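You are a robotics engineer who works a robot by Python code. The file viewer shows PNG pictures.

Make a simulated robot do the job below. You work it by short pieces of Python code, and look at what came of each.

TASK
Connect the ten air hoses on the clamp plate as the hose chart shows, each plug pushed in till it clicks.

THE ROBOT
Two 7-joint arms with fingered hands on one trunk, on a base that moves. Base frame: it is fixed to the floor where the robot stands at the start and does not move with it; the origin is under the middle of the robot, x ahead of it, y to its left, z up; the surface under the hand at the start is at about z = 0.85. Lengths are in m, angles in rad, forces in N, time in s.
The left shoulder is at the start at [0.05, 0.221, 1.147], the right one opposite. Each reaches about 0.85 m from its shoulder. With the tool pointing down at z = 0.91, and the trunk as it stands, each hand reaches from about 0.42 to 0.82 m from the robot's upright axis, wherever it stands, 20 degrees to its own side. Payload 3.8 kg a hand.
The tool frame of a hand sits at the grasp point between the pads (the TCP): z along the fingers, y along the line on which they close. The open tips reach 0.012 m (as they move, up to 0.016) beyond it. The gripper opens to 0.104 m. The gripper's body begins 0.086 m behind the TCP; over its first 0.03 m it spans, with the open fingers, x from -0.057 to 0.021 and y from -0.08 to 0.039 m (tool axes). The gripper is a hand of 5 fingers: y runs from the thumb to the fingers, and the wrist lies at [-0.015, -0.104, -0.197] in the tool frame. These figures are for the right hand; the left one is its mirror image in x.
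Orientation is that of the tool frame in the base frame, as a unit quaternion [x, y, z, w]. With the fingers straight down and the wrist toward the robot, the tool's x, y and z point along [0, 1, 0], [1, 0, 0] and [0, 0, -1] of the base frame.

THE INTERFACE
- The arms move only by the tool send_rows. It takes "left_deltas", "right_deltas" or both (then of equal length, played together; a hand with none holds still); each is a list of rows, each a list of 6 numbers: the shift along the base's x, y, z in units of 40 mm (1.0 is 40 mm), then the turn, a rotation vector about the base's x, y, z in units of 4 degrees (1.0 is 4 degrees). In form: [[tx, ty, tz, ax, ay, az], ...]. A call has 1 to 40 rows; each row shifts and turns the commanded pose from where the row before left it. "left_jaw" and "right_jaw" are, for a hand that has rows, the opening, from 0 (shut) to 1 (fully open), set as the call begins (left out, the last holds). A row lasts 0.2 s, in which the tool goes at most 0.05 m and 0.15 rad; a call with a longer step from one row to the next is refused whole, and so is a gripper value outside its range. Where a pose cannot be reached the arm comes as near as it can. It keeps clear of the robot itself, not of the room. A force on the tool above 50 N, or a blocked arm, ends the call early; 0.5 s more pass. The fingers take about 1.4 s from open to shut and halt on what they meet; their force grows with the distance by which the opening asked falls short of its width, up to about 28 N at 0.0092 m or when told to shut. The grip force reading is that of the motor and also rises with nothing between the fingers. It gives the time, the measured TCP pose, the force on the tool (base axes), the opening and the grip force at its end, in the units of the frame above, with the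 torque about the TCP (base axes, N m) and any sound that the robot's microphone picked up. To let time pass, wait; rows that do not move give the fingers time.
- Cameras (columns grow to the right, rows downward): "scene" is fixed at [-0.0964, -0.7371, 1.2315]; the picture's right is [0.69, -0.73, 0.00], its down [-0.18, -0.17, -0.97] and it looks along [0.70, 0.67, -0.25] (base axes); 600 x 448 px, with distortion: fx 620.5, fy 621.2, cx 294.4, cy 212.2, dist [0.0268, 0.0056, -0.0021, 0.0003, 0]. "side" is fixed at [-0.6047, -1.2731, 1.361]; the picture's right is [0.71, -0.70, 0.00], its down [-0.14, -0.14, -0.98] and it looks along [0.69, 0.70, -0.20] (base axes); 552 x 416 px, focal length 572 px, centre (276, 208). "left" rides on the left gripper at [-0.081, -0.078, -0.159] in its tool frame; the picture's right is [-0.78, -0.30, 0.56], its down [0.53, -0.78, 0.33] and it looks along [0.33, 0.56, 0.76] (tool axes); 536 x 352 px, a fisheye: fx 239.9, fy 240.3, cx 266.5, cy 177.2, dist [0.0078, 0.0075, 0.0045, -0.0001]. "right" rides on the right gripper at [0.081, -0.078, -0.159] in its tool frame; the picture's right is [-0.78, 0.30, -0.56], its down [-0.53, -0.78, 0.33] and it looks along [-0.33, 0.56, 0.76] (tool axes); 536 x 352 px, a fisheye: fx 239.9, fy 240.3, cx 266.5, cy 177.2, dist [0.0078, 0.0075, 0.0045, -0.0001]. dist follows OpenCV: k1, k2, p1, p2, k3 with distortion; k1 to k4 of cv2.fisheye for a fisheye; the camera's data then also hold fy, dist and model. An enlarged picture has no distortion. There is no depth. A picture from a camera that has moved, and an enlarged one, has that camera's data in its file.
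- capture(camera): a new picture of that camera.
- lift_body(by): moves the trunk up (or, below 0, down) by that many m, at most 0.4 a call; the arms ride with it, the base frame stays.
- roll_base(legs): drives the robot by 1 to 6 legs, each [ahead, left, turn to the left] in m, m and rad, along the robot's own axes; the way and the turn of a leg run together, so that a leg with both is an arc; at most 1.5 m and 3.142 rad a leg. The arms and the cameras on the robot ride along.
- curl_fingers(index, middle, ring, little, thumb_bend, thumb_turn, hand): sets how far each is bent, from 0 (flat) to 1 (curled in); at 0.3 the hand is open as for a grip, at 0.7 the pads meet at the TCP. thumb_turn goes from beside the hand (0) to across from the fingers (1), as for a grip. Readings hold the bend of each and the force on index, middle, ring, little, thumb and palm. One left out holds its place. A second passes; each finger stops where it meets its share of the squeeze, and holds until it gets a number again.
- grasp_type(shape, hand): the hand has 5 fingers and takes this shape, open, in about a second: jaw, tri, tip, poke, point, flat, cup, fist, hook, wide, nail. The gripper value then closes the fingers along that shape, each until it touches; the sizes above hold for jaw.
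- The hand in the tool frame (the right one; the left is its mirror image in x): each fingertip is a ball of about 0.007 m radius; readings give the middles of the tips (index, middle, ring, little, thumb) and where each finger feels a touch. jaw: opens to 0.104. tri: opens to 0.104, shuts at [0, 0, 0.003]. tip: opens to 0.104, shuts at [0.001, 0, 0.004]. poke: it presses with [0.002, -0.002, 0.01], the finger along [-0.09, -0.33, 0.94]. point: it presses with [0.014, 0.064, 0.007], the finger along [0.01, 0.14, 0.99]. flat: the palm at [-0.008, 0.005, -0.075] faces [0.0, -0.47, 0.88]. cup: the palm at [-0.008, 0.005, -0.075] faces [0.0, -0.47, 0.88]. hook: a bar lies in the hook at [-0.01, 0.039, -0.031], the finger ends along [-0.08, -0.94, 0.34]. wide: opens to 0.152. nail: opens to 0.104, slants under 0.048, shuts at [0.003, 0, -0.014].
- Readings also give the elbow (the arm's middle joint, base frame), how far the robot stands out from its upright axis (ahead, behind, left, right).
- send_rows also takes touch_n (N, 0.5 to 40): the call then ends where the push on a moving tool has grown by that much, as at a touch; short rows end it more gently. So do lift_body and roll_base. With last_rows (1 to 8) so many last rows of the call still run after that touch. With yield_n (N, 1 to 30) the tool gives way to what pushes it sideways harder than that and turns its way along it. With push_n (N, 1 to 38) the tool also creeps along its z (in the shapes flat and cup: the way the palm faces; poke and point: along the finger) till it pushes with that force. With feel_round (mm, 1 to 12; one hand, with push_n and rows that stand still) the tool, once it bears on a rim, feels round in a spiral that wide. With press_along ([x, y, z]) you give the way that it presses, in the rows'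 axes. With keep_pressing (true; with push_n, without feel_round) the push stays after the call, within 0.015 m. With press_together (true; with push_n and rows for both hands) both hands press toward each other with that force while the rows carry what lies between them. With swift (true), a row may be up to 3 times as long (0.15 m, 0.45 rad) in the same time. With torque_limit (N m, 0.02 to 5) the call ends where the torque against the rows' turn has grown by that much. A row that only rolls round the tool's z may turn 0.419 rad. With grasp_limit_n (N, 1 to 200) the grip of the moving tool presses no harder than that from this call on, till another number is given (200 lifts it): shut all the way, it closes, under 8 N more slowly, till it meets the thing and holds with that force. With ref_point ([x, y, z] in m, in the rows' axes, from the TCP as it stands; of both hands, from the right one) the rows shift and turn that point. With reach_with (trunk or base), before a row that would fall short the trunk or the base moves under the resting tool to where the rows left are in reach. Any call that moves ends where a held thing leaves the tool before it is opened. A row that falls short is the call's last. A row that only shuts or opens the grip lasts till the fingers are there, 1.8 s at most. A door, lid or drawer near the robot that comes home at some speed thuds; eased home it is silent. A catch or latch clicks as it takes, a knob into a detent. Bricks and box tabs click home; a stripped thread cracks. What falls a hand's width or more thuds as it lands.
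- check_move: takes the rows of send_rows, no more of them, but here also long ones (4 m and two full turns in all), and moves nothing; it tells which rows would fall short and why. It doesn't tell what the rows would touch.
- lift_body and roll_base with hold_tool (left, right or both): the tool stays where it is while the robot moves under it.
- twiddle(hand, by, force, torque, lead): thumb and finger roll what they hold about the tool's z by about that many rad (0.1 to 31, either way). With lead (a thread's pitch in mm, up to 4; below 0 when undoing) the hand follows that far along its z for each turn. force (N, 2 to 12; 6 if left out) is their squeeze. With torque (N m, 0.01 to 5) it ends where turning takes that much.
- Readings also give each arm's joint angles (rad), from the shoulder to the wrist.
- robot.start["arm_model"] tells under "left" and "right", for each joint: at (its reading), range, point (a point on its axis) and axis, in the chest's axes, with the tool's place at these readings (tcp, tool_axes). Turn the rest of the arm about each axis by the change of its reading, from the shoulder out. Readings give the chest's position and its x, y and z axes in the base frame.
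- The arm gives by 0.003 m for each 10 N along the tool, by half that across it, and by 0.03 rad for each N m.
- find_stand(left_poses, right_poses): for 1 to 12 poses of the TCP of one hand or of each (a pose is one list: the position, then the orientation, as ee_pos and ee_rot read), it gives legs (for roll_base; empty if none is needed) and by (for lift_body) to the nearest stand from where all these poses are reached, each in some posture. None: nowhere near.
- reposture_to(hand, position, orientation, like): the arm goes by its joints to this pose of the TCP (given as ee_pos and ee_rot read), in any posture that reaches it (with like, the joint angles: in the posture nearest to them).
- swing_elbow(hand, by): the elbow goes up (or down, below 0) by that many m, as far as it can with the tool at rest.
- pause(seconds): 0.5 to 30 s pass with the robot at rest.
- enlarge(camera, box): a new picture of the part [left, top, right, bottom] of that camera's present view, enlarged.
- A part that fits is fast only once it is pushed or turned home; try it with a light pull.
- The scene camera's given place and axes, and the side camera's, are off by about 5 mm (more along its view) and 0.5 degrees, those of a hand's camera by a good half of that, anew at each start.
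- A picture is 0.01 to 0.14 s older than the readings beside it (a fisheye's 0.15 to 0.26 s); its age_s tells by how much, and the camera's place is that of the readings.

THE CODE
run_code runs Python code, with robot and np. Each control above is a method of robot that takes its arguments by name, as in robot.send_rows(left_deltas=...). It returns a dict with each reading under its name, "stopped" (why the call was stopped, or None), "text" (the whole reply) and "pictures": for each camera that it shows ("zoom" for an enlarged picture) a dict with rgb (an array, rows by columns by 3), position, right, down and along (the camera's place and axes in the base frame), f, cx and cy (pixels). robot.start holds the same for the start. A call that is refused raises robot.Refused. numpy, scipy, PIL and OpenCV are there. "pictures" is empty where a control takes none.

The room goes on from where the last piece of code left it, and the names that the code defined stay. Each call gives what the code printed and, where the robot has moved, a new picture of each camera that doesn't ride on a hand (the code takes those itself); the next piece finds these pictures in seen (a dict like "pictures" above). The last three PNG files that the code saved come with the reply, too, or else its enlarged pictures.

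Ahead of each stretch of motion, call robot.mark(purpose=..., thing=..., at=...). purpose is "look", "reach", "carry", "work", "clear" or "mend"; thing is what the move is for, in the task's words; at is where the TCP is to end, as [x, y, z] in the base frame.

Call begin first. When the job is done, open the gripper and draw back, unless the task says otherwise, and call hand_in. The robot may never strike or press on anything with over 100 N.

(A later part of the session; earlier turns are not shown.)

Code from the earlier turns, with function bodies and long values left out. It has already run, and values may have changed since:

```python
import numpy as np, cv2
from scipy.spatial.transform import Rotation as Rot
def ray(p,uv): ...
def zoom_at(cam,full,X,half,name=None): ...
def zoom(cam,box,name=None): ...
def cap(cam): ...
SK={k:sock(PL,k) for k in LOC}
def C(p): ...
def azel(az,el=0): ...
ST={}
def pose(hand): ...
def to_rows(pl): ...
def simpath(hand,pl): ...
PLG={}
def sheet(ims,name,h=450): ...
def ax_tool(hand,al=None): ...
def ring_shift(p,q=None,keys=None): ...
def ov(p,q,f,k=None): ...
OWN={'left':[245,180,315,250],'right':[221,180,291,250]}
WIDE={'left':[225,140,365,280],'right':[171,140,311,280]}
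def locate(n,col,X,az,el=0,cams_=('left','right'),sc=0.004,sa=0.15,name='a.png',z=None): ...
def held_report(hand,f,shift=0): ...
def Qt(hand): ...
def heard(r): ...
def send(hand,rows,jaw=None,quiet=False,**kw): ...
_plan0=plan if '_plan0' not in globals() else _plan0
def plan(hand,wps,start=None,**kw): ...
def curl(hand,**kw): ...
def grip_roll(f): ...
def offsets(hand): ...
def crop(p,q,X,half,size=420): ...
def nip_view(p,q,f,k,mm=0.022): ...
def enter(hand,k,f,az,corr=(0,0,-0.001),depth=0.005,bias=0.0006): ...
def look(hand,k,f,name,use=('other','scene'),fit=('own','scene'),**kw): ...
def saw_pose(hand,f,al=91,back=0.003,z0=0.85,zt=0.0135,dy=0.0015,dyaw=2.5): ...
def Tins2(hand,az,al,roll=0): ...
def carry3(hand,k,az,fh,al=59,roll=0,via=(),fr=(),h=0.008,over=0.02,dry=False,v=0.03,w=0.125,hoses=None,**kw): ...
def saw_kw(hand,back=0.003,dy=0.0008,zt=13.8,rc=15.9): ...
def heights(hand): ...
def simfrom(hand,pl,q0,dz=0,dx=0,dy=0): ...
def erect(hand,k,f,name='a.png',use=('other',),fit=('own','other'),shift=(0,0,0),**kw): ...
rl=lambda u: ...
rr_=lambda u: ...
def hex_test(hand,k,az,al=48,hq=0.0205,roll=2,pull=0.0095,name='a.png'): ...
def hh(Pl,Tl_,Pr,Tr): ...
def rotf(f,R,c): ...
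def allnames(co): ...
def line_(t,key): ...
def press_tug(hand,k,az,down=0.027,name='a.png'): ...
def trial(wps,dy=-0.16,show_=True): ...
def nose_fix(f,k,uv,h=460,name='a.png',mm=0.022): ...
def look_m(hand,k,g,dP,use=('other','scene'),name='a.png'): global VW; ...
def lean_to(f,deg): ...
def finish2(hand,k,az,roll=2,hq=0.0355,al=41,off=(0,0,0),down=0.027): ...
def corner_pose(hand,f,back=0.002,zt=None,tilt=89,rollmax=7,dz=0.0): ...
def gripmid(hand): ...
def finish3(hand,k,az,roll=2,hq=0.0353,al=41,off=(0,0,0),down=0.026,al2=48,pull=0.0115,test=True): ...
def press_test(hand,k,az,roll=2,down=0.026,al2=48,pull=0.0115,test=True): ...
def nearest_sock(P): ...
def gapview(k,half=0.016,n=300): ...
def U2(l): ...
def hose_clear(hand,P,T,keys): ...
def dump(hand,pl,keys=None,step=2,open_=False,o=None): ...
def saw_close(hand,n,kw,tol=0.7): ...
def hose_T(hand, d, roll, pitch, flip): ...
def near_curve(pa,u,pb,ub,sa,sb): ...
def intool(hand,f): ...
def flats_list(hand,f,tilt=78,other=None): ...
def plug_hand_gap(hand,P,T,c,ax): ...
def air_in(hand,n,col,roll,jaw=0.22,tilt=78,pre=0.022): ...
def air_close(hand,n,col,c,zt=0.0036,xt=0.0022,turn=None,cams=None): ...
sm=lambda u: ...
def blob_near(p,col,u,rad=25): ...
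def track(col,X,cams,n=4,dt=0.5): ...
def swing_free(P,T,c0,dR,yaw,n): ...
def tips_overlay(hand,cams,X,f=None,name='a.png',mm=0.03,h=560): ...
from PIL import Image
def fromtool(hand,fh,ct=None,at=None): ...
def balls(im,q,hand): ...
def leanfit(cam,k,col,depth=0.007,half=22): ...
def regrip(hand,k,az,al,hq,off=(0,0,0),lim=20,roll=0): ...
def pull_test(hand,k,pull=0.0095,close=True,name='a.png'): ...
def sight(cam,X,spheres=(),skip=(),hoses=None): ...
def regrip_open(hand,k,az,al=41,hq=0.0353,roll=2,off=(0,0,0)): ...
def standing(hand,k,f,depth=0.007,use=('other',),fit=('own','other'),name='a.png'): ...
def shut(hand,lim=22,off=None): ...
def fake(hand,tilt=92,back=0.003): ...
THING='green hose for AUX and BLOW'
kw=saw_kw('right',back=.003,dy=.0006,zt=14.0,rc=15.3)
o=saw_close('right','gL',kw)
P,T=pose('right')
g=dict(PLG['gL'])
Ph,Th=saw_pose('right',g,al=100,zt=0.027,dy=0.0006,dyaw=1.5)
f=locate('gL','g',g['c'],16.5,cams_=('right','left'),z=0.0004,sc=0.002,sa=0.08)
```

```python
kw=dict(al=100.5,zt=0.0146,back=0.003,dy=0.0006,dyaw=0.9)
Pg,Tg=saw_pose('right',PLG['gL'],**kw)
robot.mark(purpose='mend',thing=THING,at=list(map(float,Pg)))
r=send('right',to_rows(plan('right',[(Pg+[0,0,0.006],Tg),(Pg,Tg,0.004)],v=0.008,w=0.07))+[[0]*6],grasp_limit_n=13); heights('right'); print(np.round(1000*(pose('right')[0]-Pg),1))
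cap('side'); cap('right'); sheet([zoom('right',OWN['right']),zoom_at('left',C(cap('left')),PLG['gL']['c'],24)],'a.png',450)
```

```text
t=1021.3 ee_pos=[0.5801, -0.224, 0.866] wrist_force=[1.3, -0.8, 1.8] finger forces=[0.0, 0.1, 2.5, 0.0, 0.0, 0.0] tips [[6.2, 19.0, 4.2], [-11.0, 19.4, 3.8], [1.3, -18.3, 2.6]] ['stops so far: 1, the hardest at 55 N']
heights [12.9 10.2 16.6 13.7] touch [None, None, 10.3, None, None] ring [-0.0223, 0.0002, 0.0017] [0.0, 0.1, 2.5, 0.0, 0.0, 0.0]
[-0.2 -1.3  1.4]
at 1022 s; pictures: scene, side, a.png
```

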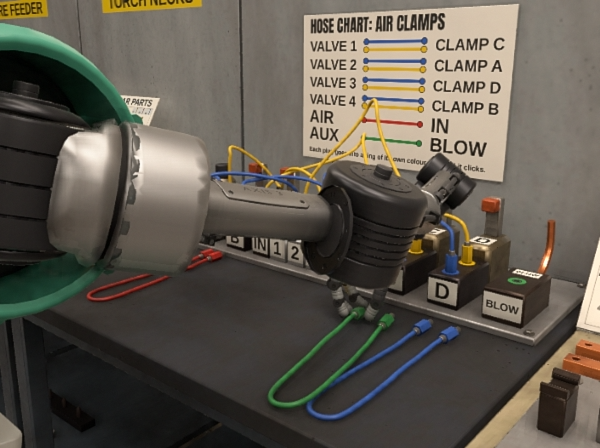

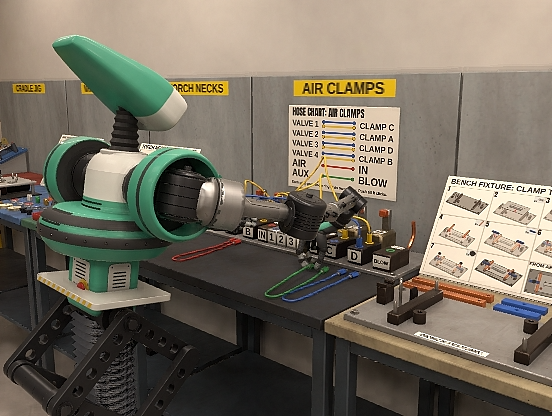

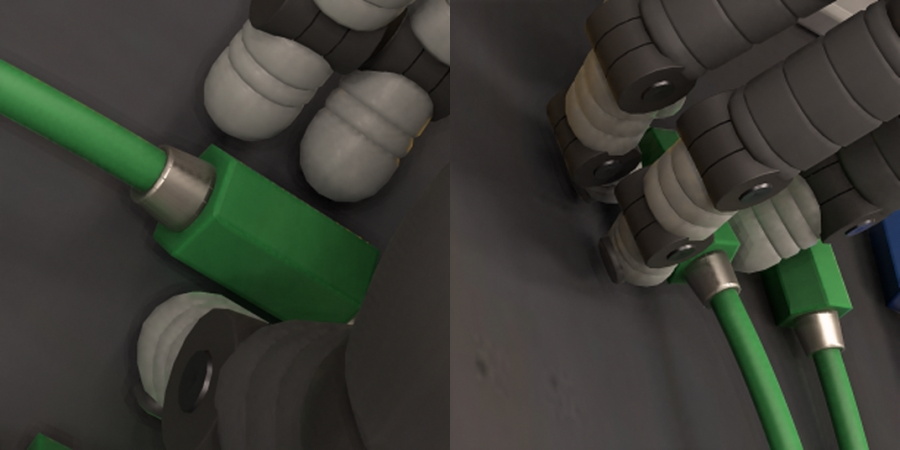

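```python
r=send('right',[[0,0.0005/0.04,-0.0012/0.04,0,0,0],[0]*6]); heights('right'); print(np.round(1000*(pose('right')[0]-Pg),1),np.round(np.array(ST['right_fingertips'])[2]*1000,1))
cap('side'); cap('right'); sheet([zoom('right',OWN['right']),zoom_at('left',C(cap('left')),PLG['gL']['c'],24)],'a.png',450)
```

```text
t=1022.5 ee_pos=[0.5794, -0.2233, 0.8656] wrist_force=[-0.5, -0.6, 2.1] finger forces=[0.0, 0.0, 2.2, 0.0, 0.1, 0.0] tips [[6.2, 19.0, 4.2], [-11.0, 19.4, 3.8], [1.3, -18.3, 2.6]] ['stops so far: 1, the hardest at 55 N']
heights [12.5  9.8 15.6 13.3] touch [None, None, 10.7, None, None] ring [-0.0239, 0.0013, 0.0006] [0.0, 0.0, 2.2, 0.0, 0.1, 0.0]
[-0.9 -0.6  1. ] [-26.    0.1  -4.7]
at 1023 s; pictures: scene, side, a.png
```

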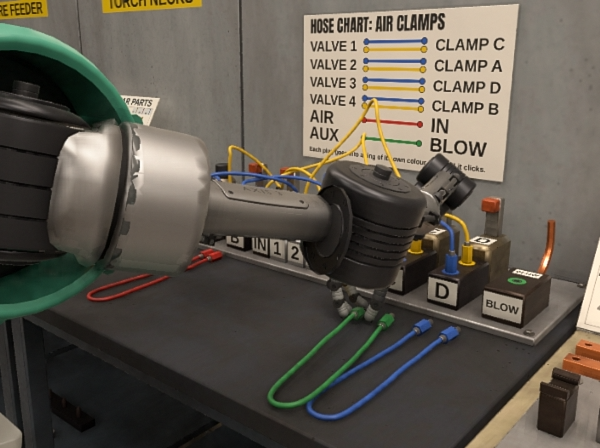

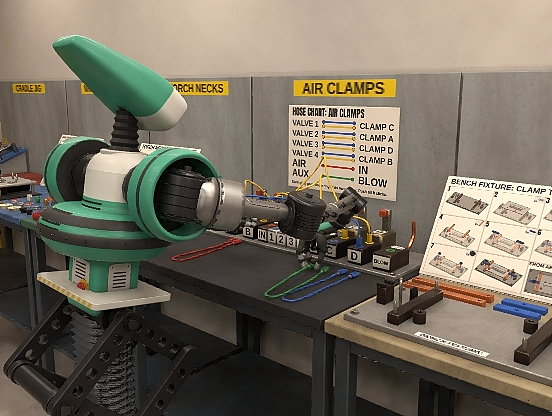

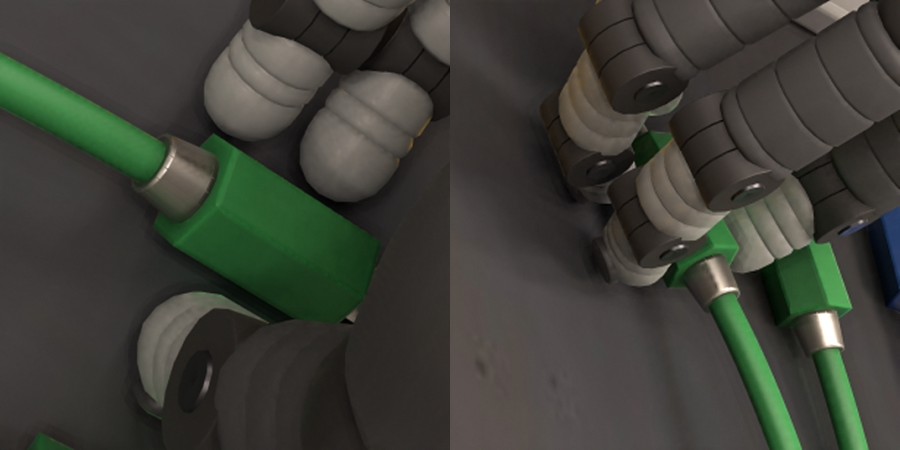

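```python
r=send('right',[[0,0,-0.0010/0.04,0,0,0],[0]*6]); heights('right'); h=1000*(pose('right')[0][2]-0.85); print(round(h,1))
if 13.9<h<15.3 and ST['right_finger forces'][2]>0.8:
    r=curl('right',index=0.72,middle=0.72,thumb_bend=0.72); print(r.get('right_touch'),offsets('right'),ST['right_wrist_force'],round(1000*(pose('right')[0][2]-0.85),1))
cap('side'); cap('right'); sheet([zoom('right',OWN['right']),zoom_at('left',C(cap('left')),PLG['gL']['c'],24)],'a.png',450)
```

```text
t=1024.2 ee_pos=[0.5783, -0.2242, 0.8649] wrist_force=[-0.2, 0.1, 4.6] finger forces=[0.0, 3.0, 1.8, 0.0, 0.0, 0.1] tips [[6.2, 19.0, 4.2], [-10.3, 18.3, 4.8], [1.3, -18.3, 2.6]] ['stops so far: 1, the hardest at 55 N']
heights [11.9  8.3 15.1 12.6] touch [None, 0.3, 9.5, None, None] ring [-0.0242, 0.0018, 0.0011] [0.0, 3.0, 1.8, 0.0, 0.0, 0.1]
14.9
t=1025.6 [0.61, 0.61, 0.73, 0.96, 0.71, 1.0] [[7.6, 16.6, 6.1], [-11.4, 17.5, 5.2], [-25.4, 0.1, -4.8], [0.7, -8.1, 4.5]] [4.5, 5.2, 3.1, 0.0, 9.1, 0.0]
[[0.0075, 0.013, 0.0086], [-0.0133, 0.0144, 0.0079], [-0.0262, 0.0031, 0.0015], None, [-0.0001, -0.0046, 0.0059]] [2.5, 2.7, 1.4] [0.1, -1.8, 7.0] 15.1
at 1026 s; pictures: scene, side, a.png
```

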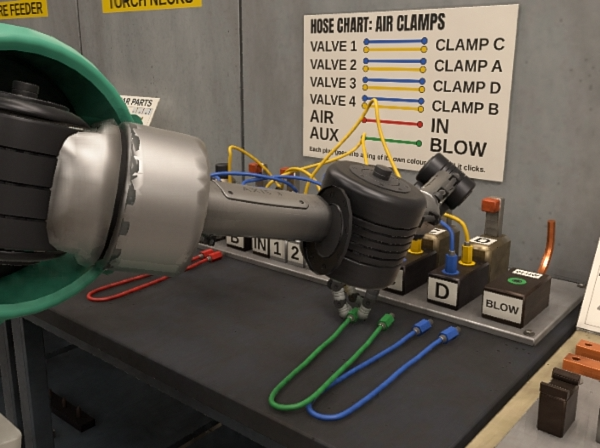

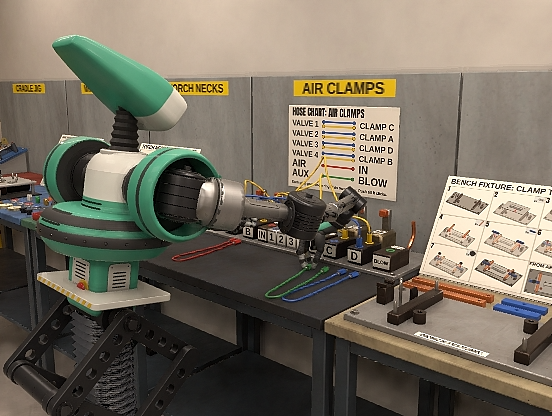

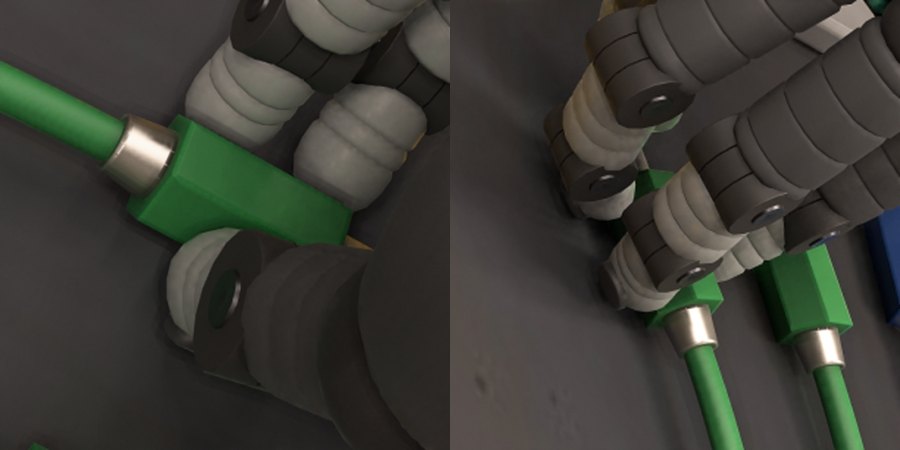

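```python
_saw0=saw_pose
def saw_pose(hand,f,roll=2.5,**kw):
    P,T=_saw0(hand,f,**kw); Q=P+T@Qt(hand); ax=azel(f['az']); s=np.sign(np.cross(ax,T[:,1])[2]); R_=Rot.from_rotvec(s*np.radians(roll)*ax).as_matrix(); T2=R_@T
    return Q-T2@Qt(hand),T2
robot.mark(purpose='mend',thing=THING,at=list(map(float,pose('right')[0]+[0,0,0.01])))
r=curl('right',index=.61,middle=.61,thumb_bend=.62)
P,T=pose('right'); g=dict(PLG['gL']); g['c']=g['c']+0.003*T[:,1]*[1,1,0]-0.005*azel(18)
Ph,Th=saw_pose('right',g,al=100,zt=0.027,dy=0.0006,dyaw=1.0)
r=send('right',to_rows(_plan0('right',[(P+[0,0,0.008],T),(Ph,Th)],v=0.008,w=0.05)))
cap('side'); cap('right'); f=locate('gL','g',g['c'],18,cams_=('right','left'),z=0.0004,sc=0.003,sa=0.08); heights('right'); print(np.round(np.array(ST['right_fingertips'])*1000,1).tolist())
```

```text
t=1027.0 [0.61, 0.61, 0.73, 0.96, 0.63, 1.0] [[6.0, 19.1, 3.6], [-11.1, 19.2, 3.0], [-25.4, 0.1, -4.8], [1.0, -21.1, 3.6]] [0.1, 2.9, 0.9, 0.1, 0.0, 0.0]
t=1028.6 ee_pos=[0.5742, -0.2235, 0.8776] wrist_force=[-0.6, 0.3, 0.4] finger forces=[0.0, 0.0, 0.0, 0.0, 0.0, 0.1] tips [[6.0, 19.1, 3.6], [-11.0, 20.8, 4.3], [0.2, -18.4, 3.1]] ['stops so far: 1, the hardest at 55 N']
gL [ 0.5757 -0.2193  0.8572] az 18.1 el -0.6 roll -2 cost -52.5 
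[(52.5, [0.0, 0.0, 0.0]), (52.2, [0.0, 0.0, 0.1]), (52.1, [0.0, 0.0, 0.1]), (51.5, [0.0, 0.1, 0.1])]
heights [26.  22.3 27.2 23.8] touch [None, 14.1, 22.7, None, None] ring [-0.0239, 0.0028, 0.0007] [0.0, 0.0, 0.0, 0.0, 0.0, 0.1]
[[6.0, 19.1, 3.6], [-11.0, 20.8, 4.3], [-25.4, 1.0, -4.3], [-36.3, -7.7, -61.9], [0.2, -18.4, 3.1]]
at 1029 s; pictures: scene, side, a.png
```

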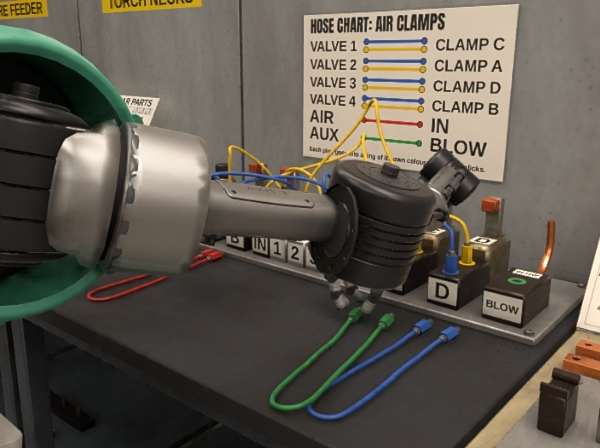

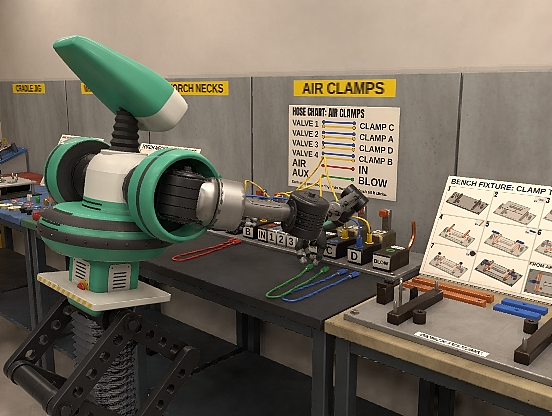

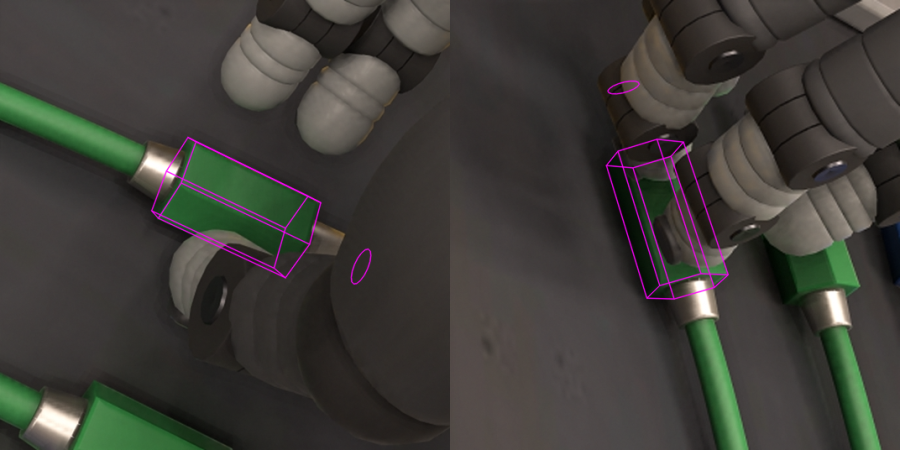

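```python
kw=dict(al=100.5,zt=0.0136,back=0.0025,dy=0.0006,dyaw=1.2)
Pg,Tg=saw_pose('right',PLG['gL'],**kw)
robot.mark(purpose='mend',thing=THING,at=list(map(float,Pg)))
r=send('right',to_rows(plan('right',[(Pg+[0,0,0.006],Tg),(Pg,Tg,0.004)],v=0.008,w=0.07))+[[0]*6],grasp_limit_n=13); heights('right'); print(np.round(1000*(pose('right')[0]-Pg),1),round(1000*(pose('right')[0][2]-0.85),1))
cap('side'); cap('right'); sheet([zoom('right',OWN['right']),zoom_at('left',C(cap('left')),PLG['gL']['c'],24)],'a.png',450)
```

```text
t=1030.1 ee_pos=[0.5732, -0.2194, 0.8647] wrist_force=[1.1, -0.8, 4.2] finger forces=[0.0, 0.0, 4.5, 0.0, 0.0, 0.0] tips [[6.0, 19.1, 3.6], [-11.0, 20.8, 4.3], [0.2, -18.4, 3.1]] ['stops so far: 1, the hardest at 55 N']
heights [13.1  9.4 15.9 10.9] touch [None, None, 9.9, None, None] ring [-0.0226, -0.0021, 0.0007] [0.0, 0.0, 4.5, 0.0, 0.0, 0.0]
[-0.8  0.7  1.1] 14.7
at 1030 s; pictures: scene, side, a.png
```

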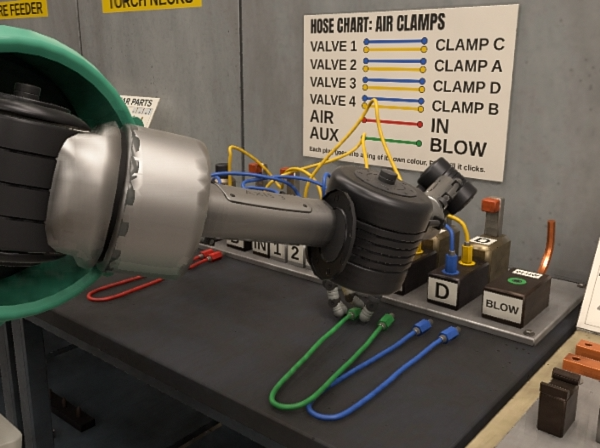

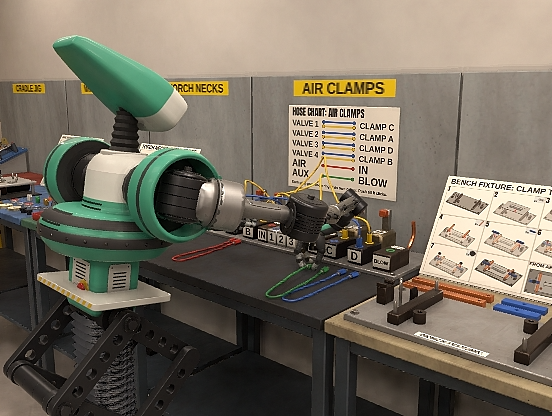

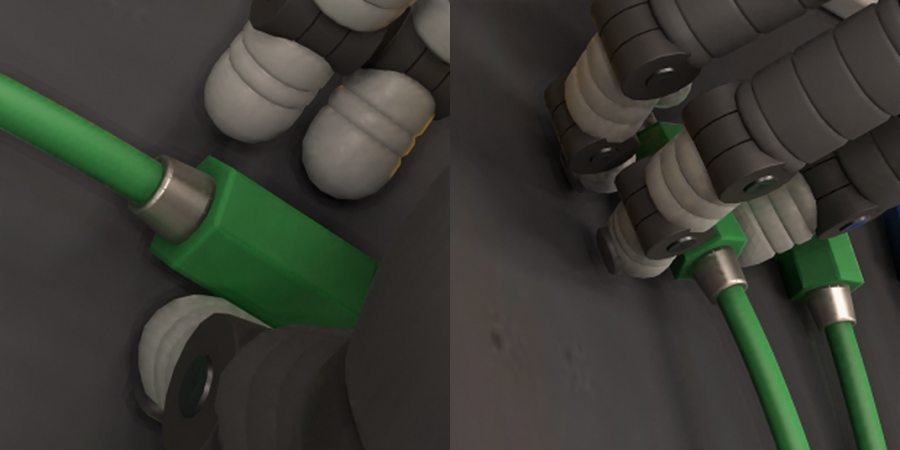

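```python
r=curl('right',index=0.72,middle=0.72,thumb_bend=0.72); print(r.get('right_touch'),offsets('right'),ST['right_wrist_force'],round(1000*(pose('right')[0][2]-0.85),1))
cap('side'); cap('right'); sheet([zoom('right',OWN['right']),zoom_at('left',C(cap('left')),PLG['gL']['c'],24)],'a.png',450)
```

```text
t=1031.2 [0.62, 0.64, 0.73, 0.96, 0.68, 1.0] [[7.6, 14.9, 5.8], [-12.7, 15.0, 4.0], [-27.2, -0.4, -4.7], [-1.0, -12.0, 4.2]] [4.8, 4.1, 3.0, 0.2, 10.3, 0.1]
[[0.0071, 0.0109, 0.0033], [-0.0115, 0.01, 0.0047], [-0.0233, -0.0007, 0.0021], None, [-0.0019, -0.0065, 0.0043]] [-2.5, 0.7, 0.1] [0.1, -1.9, 4.7] 14.9
at 1031 s; pictures: scene, side, a.png
```

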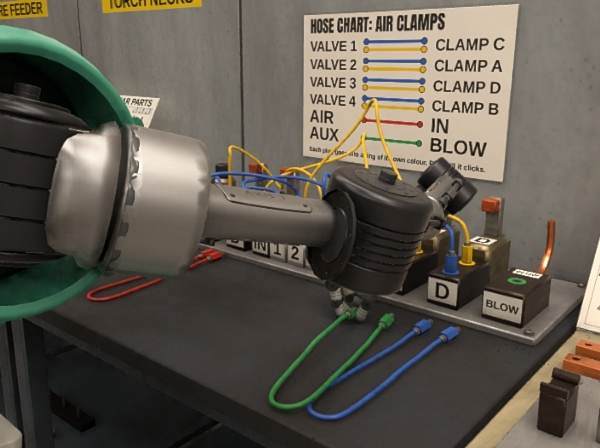

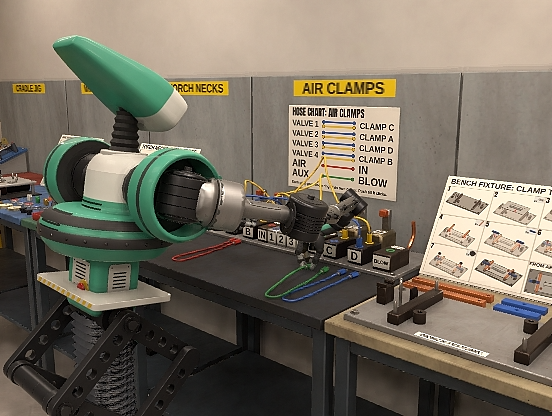

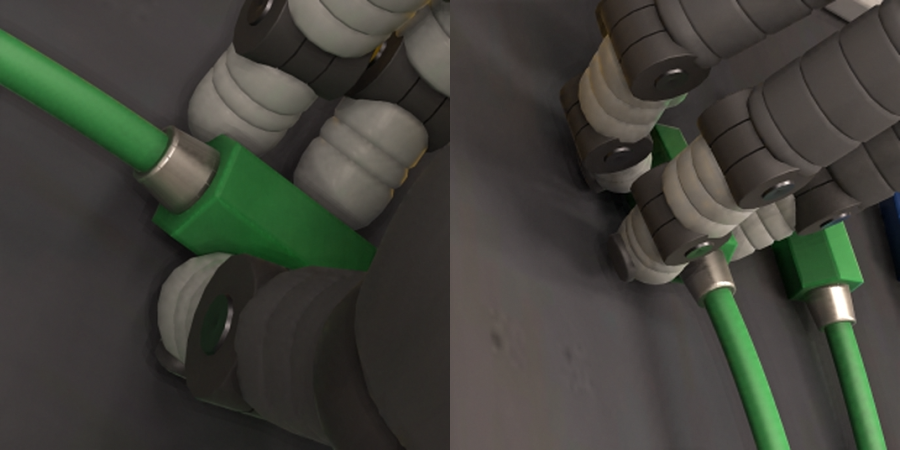

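```python
P,T=pose('right')
robot.mark(purpose='carry',thing=THING,at=list(map(float,P+[0,0,0.05])))
r=send('right',[[0,0,d/40,0,0,0] for d in (3,6,10,14,12,5)],jaw=0.0,grasp_limit_n=20); print(r.get('right_touch'),offsets('right') if r.get('right_touch') else None,r['stopped'])
cap('side'); cap('right'); S1=cap('scene')
P,T=pose('right'); a0=T@ax_tool('right',92); c0=P+T@Qt('right')+0.003*a0
f=locate('tmp','g',c0,np.degrees(np.arctan2(a0[1],a0[0])),el=np.degrees(np.arcsin(a0[2])),cams_=('right','left','scene'),sc=0.002,sa=0.1); held_report('right',f); print(grip_roll(f)); fh=f
```

```text
t=1032.9 ee_pos=[0.5736, -0.2188, 0.9132] wrist_force=[0.2, 0.0, 0.1] finger forces=[11.5, 10.0, 0.0, 0.0, 21.7, 0.1] tips [[8.2, 14.6, 3.5], [-7.9, 14.9, 4.3], [0.7, -11.0, 3.0]] ['stops so far: 1, the hardest at 55 N']
[[0.008, 0.0104, 0.0022], [-0.0077, 0.0099, 0.0046], None, None, [0.0008, -0.0072, 0.0026]] [-1.3, 0.3, -0.4] None
tmp [ 0.5733 -0.2158  0.909 ] az 17.6 el -16.9 roll 4 cost -40.0 
[(40.0, [0.0, 0.0, 0.0]), (39.8, [-0.0, 0.0, -0.0]), (39.8, [-0.0, 0.0, -0.0]), (-5.6, [0.3, -0.5, 0.3])]
held: centre [-1.4  2.8  4.1] tilt 83.6 side 0.0 alts [(40.0, [0.0, 0.0, 0.0]), (39.8, [-0.0, 0.0, -0.0]), (39.8, [-0.0, 0.0, -0.0]), (-5.6, [0.3, -0.5, 0.3])]
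1.0643011411050267
at 1033 s; pictures: scene, side, a.png
```

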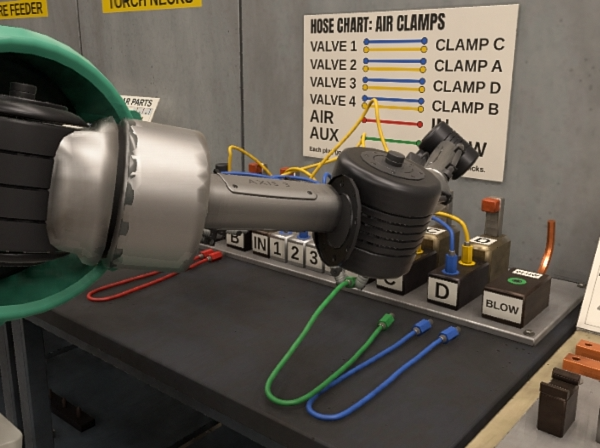

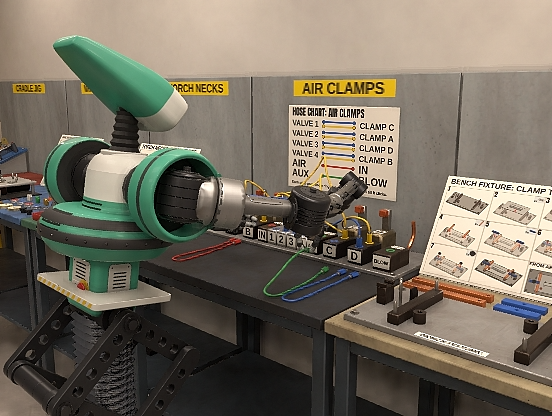

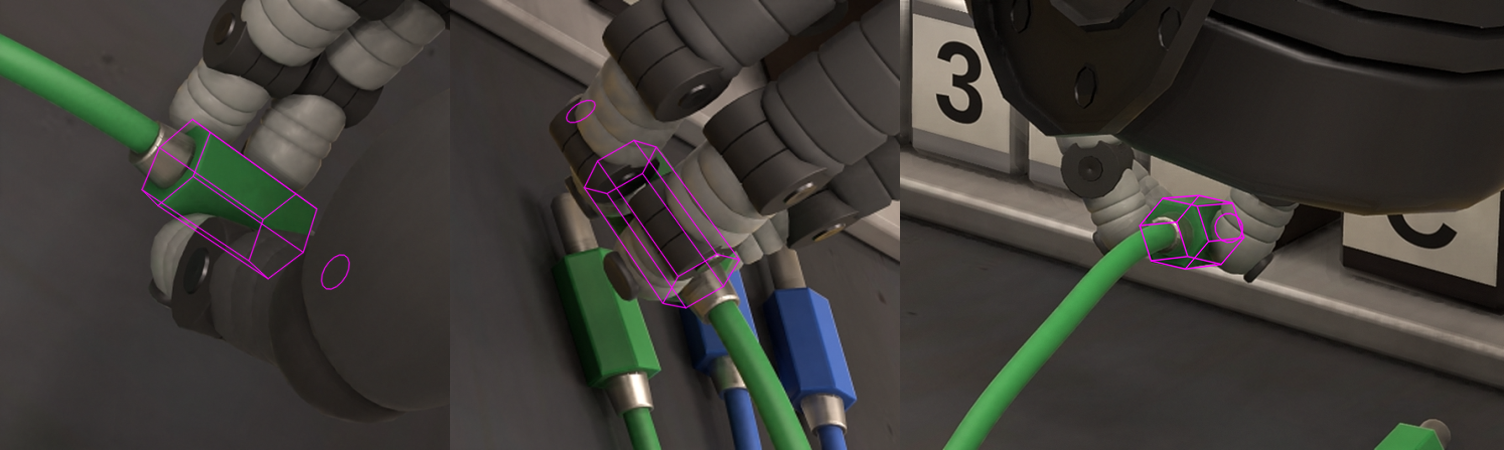

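```python
K='AUX_g'; AZ=38
via=[(0.575,-0.205,0.965),(0.61,-0.19,1.0),(0.68,-0.162,0.995)]; fr=[Tins2('right',135,8),Tins2('right',72,28),Tins2('right',42,52,4)]
pl=carry3('right',K,AZ,fh,al=58,roll=6,via=via,fr=fr,h=0.009,over=0.018,dry=True,v=0.028,w=0.125,hoses=['4Bb','3Db','3Dy'])
print([int(1000*hh(*pose('left'),p_,t_)) for p_,t_ in pl[0]])
o=simpath('right',pl); print(np.round([x[0] for x in o[::4]],2))
```

```text
29 turn [  59.   26. -143.] q [ 1.31  0.44 -1.37  1.51  0.03 -1.17  2.54] elbow [ 0.33 -0.42  1.04] err 0.0001 lean [-16.2 -19.5]
[ 0.599 -0.208  0.903] [53 54 89 76] [95, 84, 101]
[ 0.6   -0.209  0.907] [57 58 94 81] [96, 90, 104]
[ 0.601 -0.211  0.913] [ 63  60 101  90] [100, 96, 108]
[ 0.602 -0.213  0.919] [ 69  63 101  97] [104, 101, 110]
[ 0.602 -0.215  0.925] [ 75  67 102 100] [109, 103, 109]
[ 0.602 -0.217  0.931] [ 81  72 104 101] [112, 103, 108]
[ 0.601 -0.219  0.937] [ 83  77 106 102] [111, 102, 109]
[ 0.6   -0.22   0.943] [ 84  83 106 102] [111, 103, 111]
[ 0.598 -0.222  0.949] [ 86  89 108 102] [112, 104, 114]
[ 0.598 -0.223  0.954] [ 87  94 108 102] [112, 105, 116]
[ 0.598 -0.223  0.957] [ 87  96 107 100] [110, 104, 116]
[ 0.6   -0.223  0.96 ] [ 86  97 106  99] [107, 104, 117]
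[ 0.601 -0.223  0.963] [ 86  99 106  98] [106, 104, 119]
[ 0.602 -0.222  0.966] [ 86 100 107  98] [106, 105, 118]
[ 0.602 -0.221  0.968] [ 87 102 108  99] [106, 106, 115]
[ 0.603 -0.219  0.971] [ 87 104 110 101] [105, 107, 113]
[ 0.604 -0.217  0.974] [ 88 106 112 103] [104, 105, 111]
[ 0.605 -0.215  0.977] [ 89 108 111 105] [105, 104, 111]
[ 0.608 -0.211  0.978] [ 88 106 108 101] [101, 102, 108]
[ 0.617 -0.206  0.978] [ 83 100 101  94] [94, 97, 102]
[ 0.63  -0.199  0.975] [77 91 93 85] [84, 91, 94]
[ 0.642 -0.191  0.973] [72 84 86 77] [76, 85, 84]
[ 0.655 -0.184  0.971] [70 78 75 66] [66, 79, 75]
[ 0.669 -0.176  0.967] [67 72 62 53] [52, 72, 65]
[ 0.687 -0.164  0.96 ] [60 58 46 35] [35, 62, 50]
[ 0.707 -0.15   0.947] [48 42 29 20] [20, 46, 32]
[ 0.72  -0.142  0.934] [36 28 19  9] [11, 34, 19]
[ 0.723 -0.139  0.925] [26 18 12  7] [8, 29, 12]
[ 0.723 -0.139  0.921] [22 14 10  7] [8, 28, 11]
entry [10  5  8 10]
[141, 139, 137, 136, 136, 136, 138, 140, 143, 146, 150, 154, 156, 159, 160, 159, 158, 158, 158, 156, 156, 155, 154, 151, 131, 108, 89, 81, 79]
[[ 1.47  0.46 -1.22  0.93  1.96 -1.66 -1.29]
 [ 1.44  0.68 -1.2   1.31  1.9  -1.34 -0.77]
 [ 1.49  0.84 -1.26  1.63  1.64 -1.09 -0.11]
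 [ 1.52  0.9  -1.3   1.78  1.36 -0.99  0.56]
 [ 1.53  0.89 -1.3   1.87  1.05 -1.07  1.25]
 [ 1.48  0.8  -1.3   1.9   0.69 -1.17  1.87]
 [ 1.36  0.59 -1.33  1.73  0.22 -1.24  2.39]
 [ 1.31  0.44 -1.37  1.51  0.03 -1.17  2.54]]
at 1033 s; pictures: none, as the robot has not moved
```

```python
r=carry3('right',K,AZ,fh,al=58,roll=6,via=via,fr=fr,h=0.009,over=0.018,v=0.028,w=0.125); print(r['stopped'],heard(r),r.get('right_touch'),offsets('right') if r.get('right_touch') else None)
cap('side'); cap('left'); cap('right'); S1=cap('scene'); D1=cap('side')
f=look('right',K,fh,'a.png',use=('other','scene'),fit=('own','other'))
Image.fromarray(np.hstack([cap('left')['rgb'],cap('right')['rgb']])).save('b.png')
```

```text
t=1039.1 ee_pos=[0.7269, -0.1303, 0.9496] wrist_force=[0.9, -0.2, -1.3] finger forces=[10.1, 8.4, 0.0, 0.1, 18.9, 0.1] tips [[8.6, 14.8, 5.0], [-8.6, 13.8, 4.3], [2.0, -10.9, 3.3]] ['stops so far: 1, the hardest at 55 N']
None [] [[0.0095, 0.0106, 0.0027], [-0.0091, 0.0109, 0.0052], None, None, [0.0022, -0.0059, 0.0033]] [-2.3, 0.9, 0.0]
held: centre [-1.4 -1.6  3.1] tilt 79.3 side -3.5 alts [(45.3, [0.0, 0.0, 0.0]), (45.1, [-0.1, -0.0, 0.0])]
own shift [-2.2  1.1] 289 other [1.8 0.4] 498 | tip - socket (mm) [2.8 6.8 9.8] lean (deg) [-15.1 -14.5]
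at 1039 s; pictures: scene, side, a.png, b.png
```

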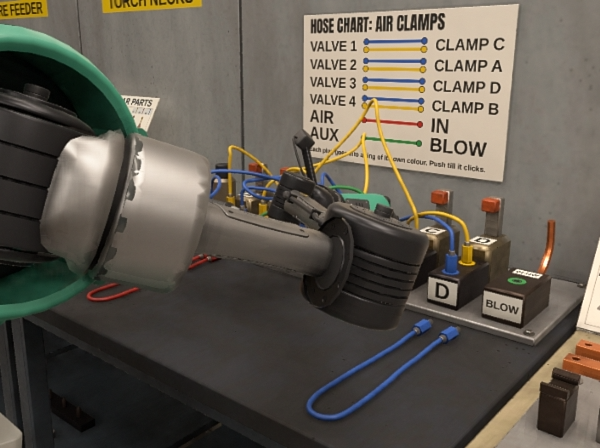

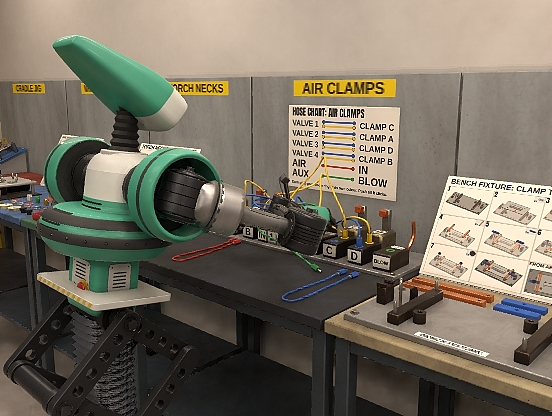

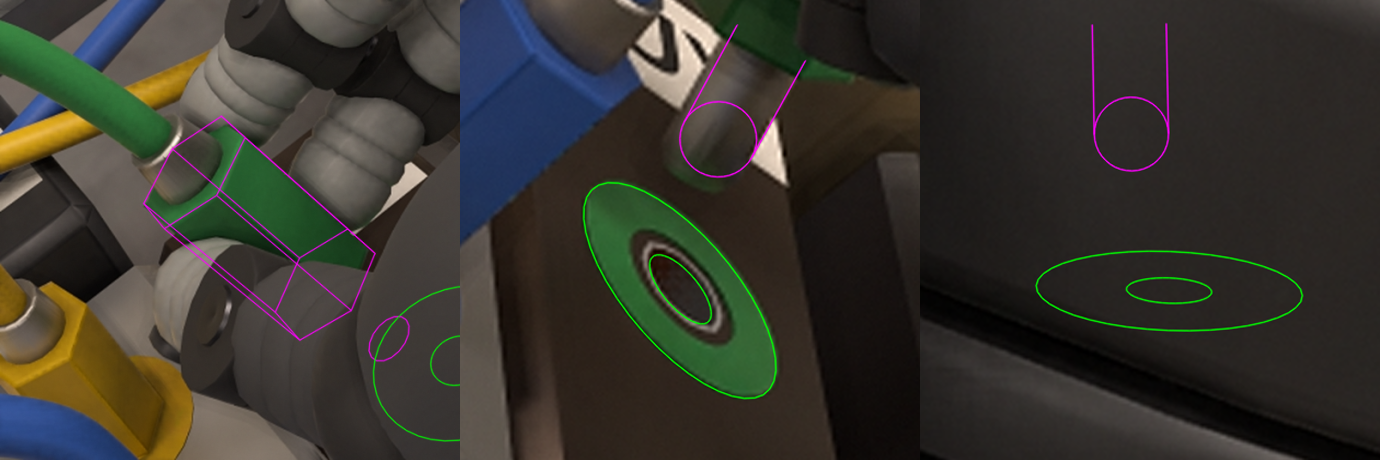

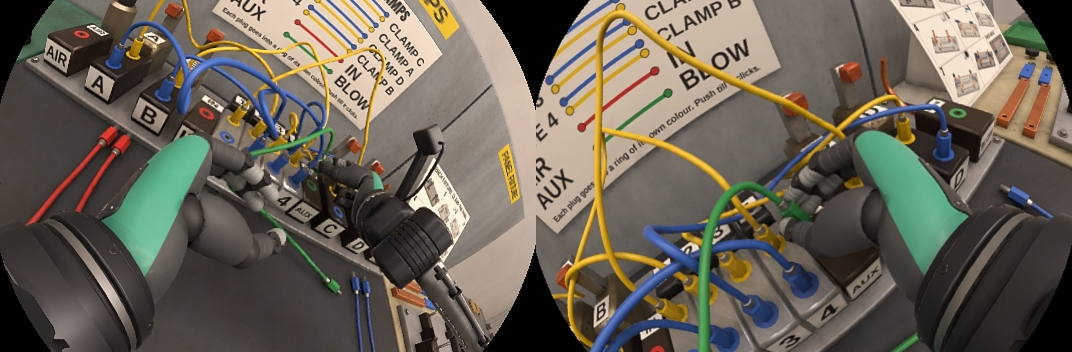

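```python
def nose_fix1(f,k,cn,u,h=460,name='a.png',mm=0.022):
    p,q=VW[cn]; X=(SK[k]+f['tip'])/2; half=q['f']*mm/np.linalg.norm(X-q['position']); im,M=crop(p,q,X,half); u=np.array(u,float)*im.shape[0]/h
    o,d=ray(q,np.linalg.solve(M[:,:2],u-M[:,2])); oc=VW['own'][1]['position']; n=np.cross(f['ax'],f['c']-oc); n/=np.linalg.norm(n)
    c=o+d*((f['c']-o)@n)/(d@n); g=dict(f); g['tip']=c+0.0035*f['ax']; g['c']=g['tip']-0.028*f['ax']
    print('tip - socket',np.round(1000*(g['tip']-SK[k]),1),'cond %.2f'%abs(d@n)); sheet([nip_view(*VW[cn],g,k),ov(*VW['own'],g,k)],name,h); return g
pw=zoom('right',[171,180,331,340])
for kk in ('4_y','4_b','3_b','3_y','C_b'): print(kk,ring_shift(pw,keys=[kk]))
g=nose_fix1(f,K,'other',(243,152))
gp=fromtool('right',fh); print(np.round(1000*(gp['tip']-SK[K]),1)); sheet([pw],'b.png',600)
```

```text
4_y (array([-0.00228592,  0.00156579,  0.        ]), 77)
4_b (array([-0.00129442,  0.00115312,  0.        ]), 132)
3_b (array([-0.00121295,  0.00099035,  0.        ]), 158)
3_y (array([-0.00217368,  0.00083681,  0.        ]), 140)
C_b (array([0., 0., 0.]), 0)
tip - socket [3.5 6.3 7.5] cond 0.44
[3.2 2.2 9.8]
at 1039 s; pictures: a.png, b.png
```

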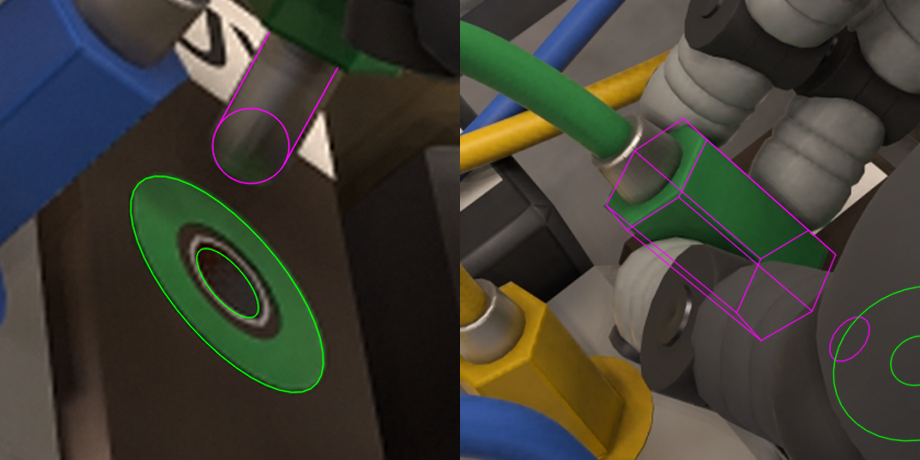

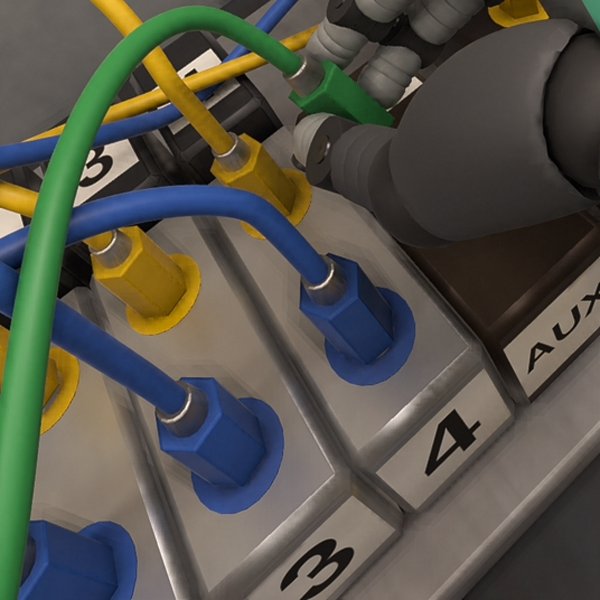

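```python
P_0=pose('right')[0].copy()
r=enter('right',K,g,AZ,corr=(0.0003,-0.0003,0),depth=0.004)
dP=pose('right')[0]-P_0; print(heard(r),ST['right_ft_torque'],np.round(1000*dP,1),r.get('right_touch'))
cap('side'); cap('left'); g1=look_m('right',K,g,dP,use=('other',))
```

```text
t=1040.4 ee_pos=[0.7226, -0.1363, 0.9389] wrist_force=[0.5, -0.4, 2.4] finger forces=[10.1, 8.3, 0.0, 0.0, 19.2, 0.0] tips [[8.6, 14.8, 5.0], [-8.1, 14.1, 2.9], [3.1, -9.7, 3.5]] ['stops so far: 1, the hardest at 55 N']
[] [0.0, -0.04, 0.05] [ -4.3  -6.  -10.7] [[0.0083, 0.0122, 0.003], [-0.0094, 0.0095, 0.0055], None, None, [0.0028, -0.0056, 0.0037]]
predicted tip - socket [-0.8  0.3 -3.2]
at 1040 s; pictures: scene, side, a.png
```

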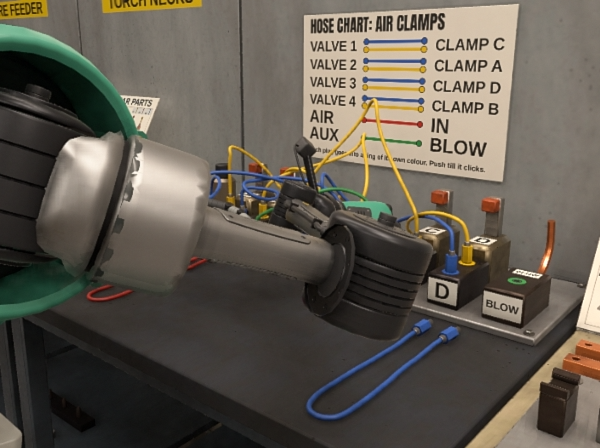

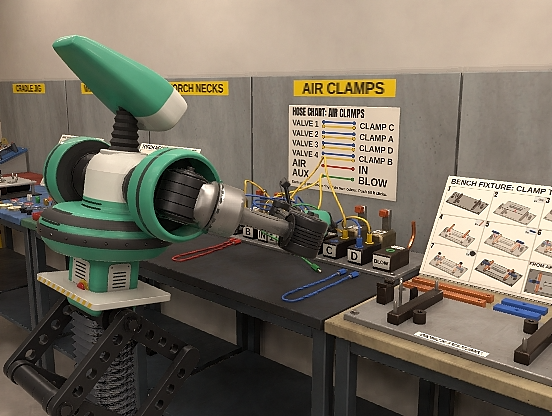

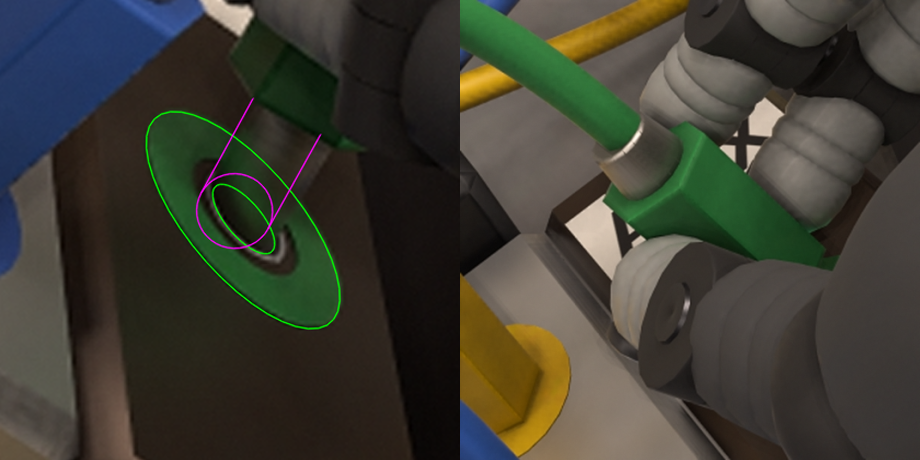

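```python
WIDE['right']=[171,180,331,340]
P_0=pose('right')[0].copy()
f2=erect('right',K,g1,'a.png')
print(np.round(1000*(pose('right')[0]-P_0),1))
```

```text
t=1042.3 ee_pos=[0.7111, -0.1441, 0.9318] wrist_force=[-2.0, 0.9, 6.4] finger forces=[11.7, 7.5, 0.0, 0.0, 18.8, 0.0] tips [[11.2, 15.1, 5.2], [-10.2, 10.8, 2.5], [2.6, -8.2, 3.3]] ['stops so far: 1, the hardest at 55 N']
[0.01, -0.03, 0.01] [[0.0104, 0.012, 0.0031], [-0.0049, 0.0086, 0.0104], None, None, [0.0036, -0.0038, 0.0039]] []
held: centre [3.9 4.5 7. ] tilt 44.1 side -5.1 alts [(44.0, [0.0, 0.0, 0.0]), (43.6, [-0.0, 0.0, 0.0])]
own shift [-0.2 -0.3] 582 other [1.  1.4] 575 | tip - socket (mm) [ 1.4 -0.2 -8.4] lean (deg) [ 2.2 -1.2]
[-11.5  -7.8  -7.1]
at 1043 s; pictures: scene, side, a.png
```

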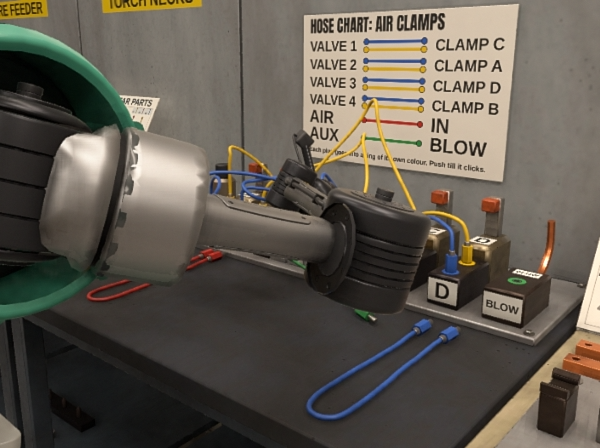

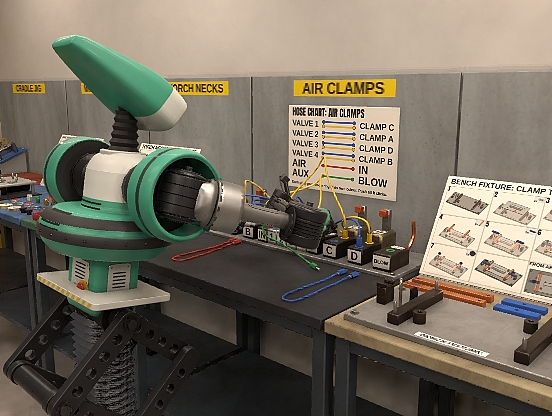

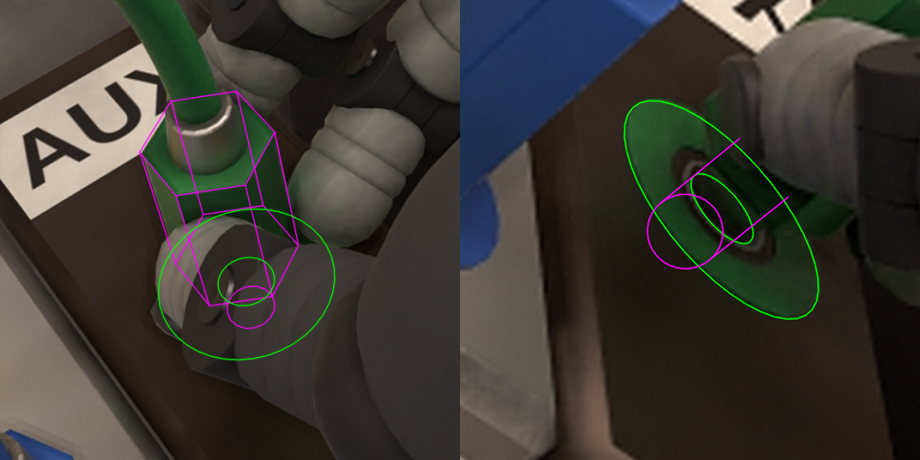

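```python
r=regrip_open('right',K,AZ,hq=0.0345); cap('side'); cap('left'); cap('right'); g=standing('right',K,f2,depth=0.008)
```

```text
t=1044.5 ee_pos=[0.7178, -0.1431, 0.9496] wrist_force=[0.4, 0.7, 0.3] finger forces=[0.0, 0.0, 0.0, 0.0, 0.0, 0.0] tips [[9.2, 16.8, 3.9], [-9.5, 17.1, 5.0], [0.4, -18.5, 2.6]] ['stops so far: 1, the hardest at 55 N']
held: centre [-10.7   0.2  17.5] tilt 38.2 side 2.0 alts [(37.1, [0.0, 0.0, 0.0]), (35.2, [-0.6, 0.3, 0.2])]
own shift [0.8 1.4] 573 other [ 2.1 -0.6] 570 | tip - socket (mm) [ 2.5 -1.3 -9.2] lean (deg) [ 4.5 -1.9]
collar - socket [-0.1  1.5 32.6] collar - grip point [ 0.4 -0.  -2.5]
at 1045 s; pictures: scene, side, a.png
```

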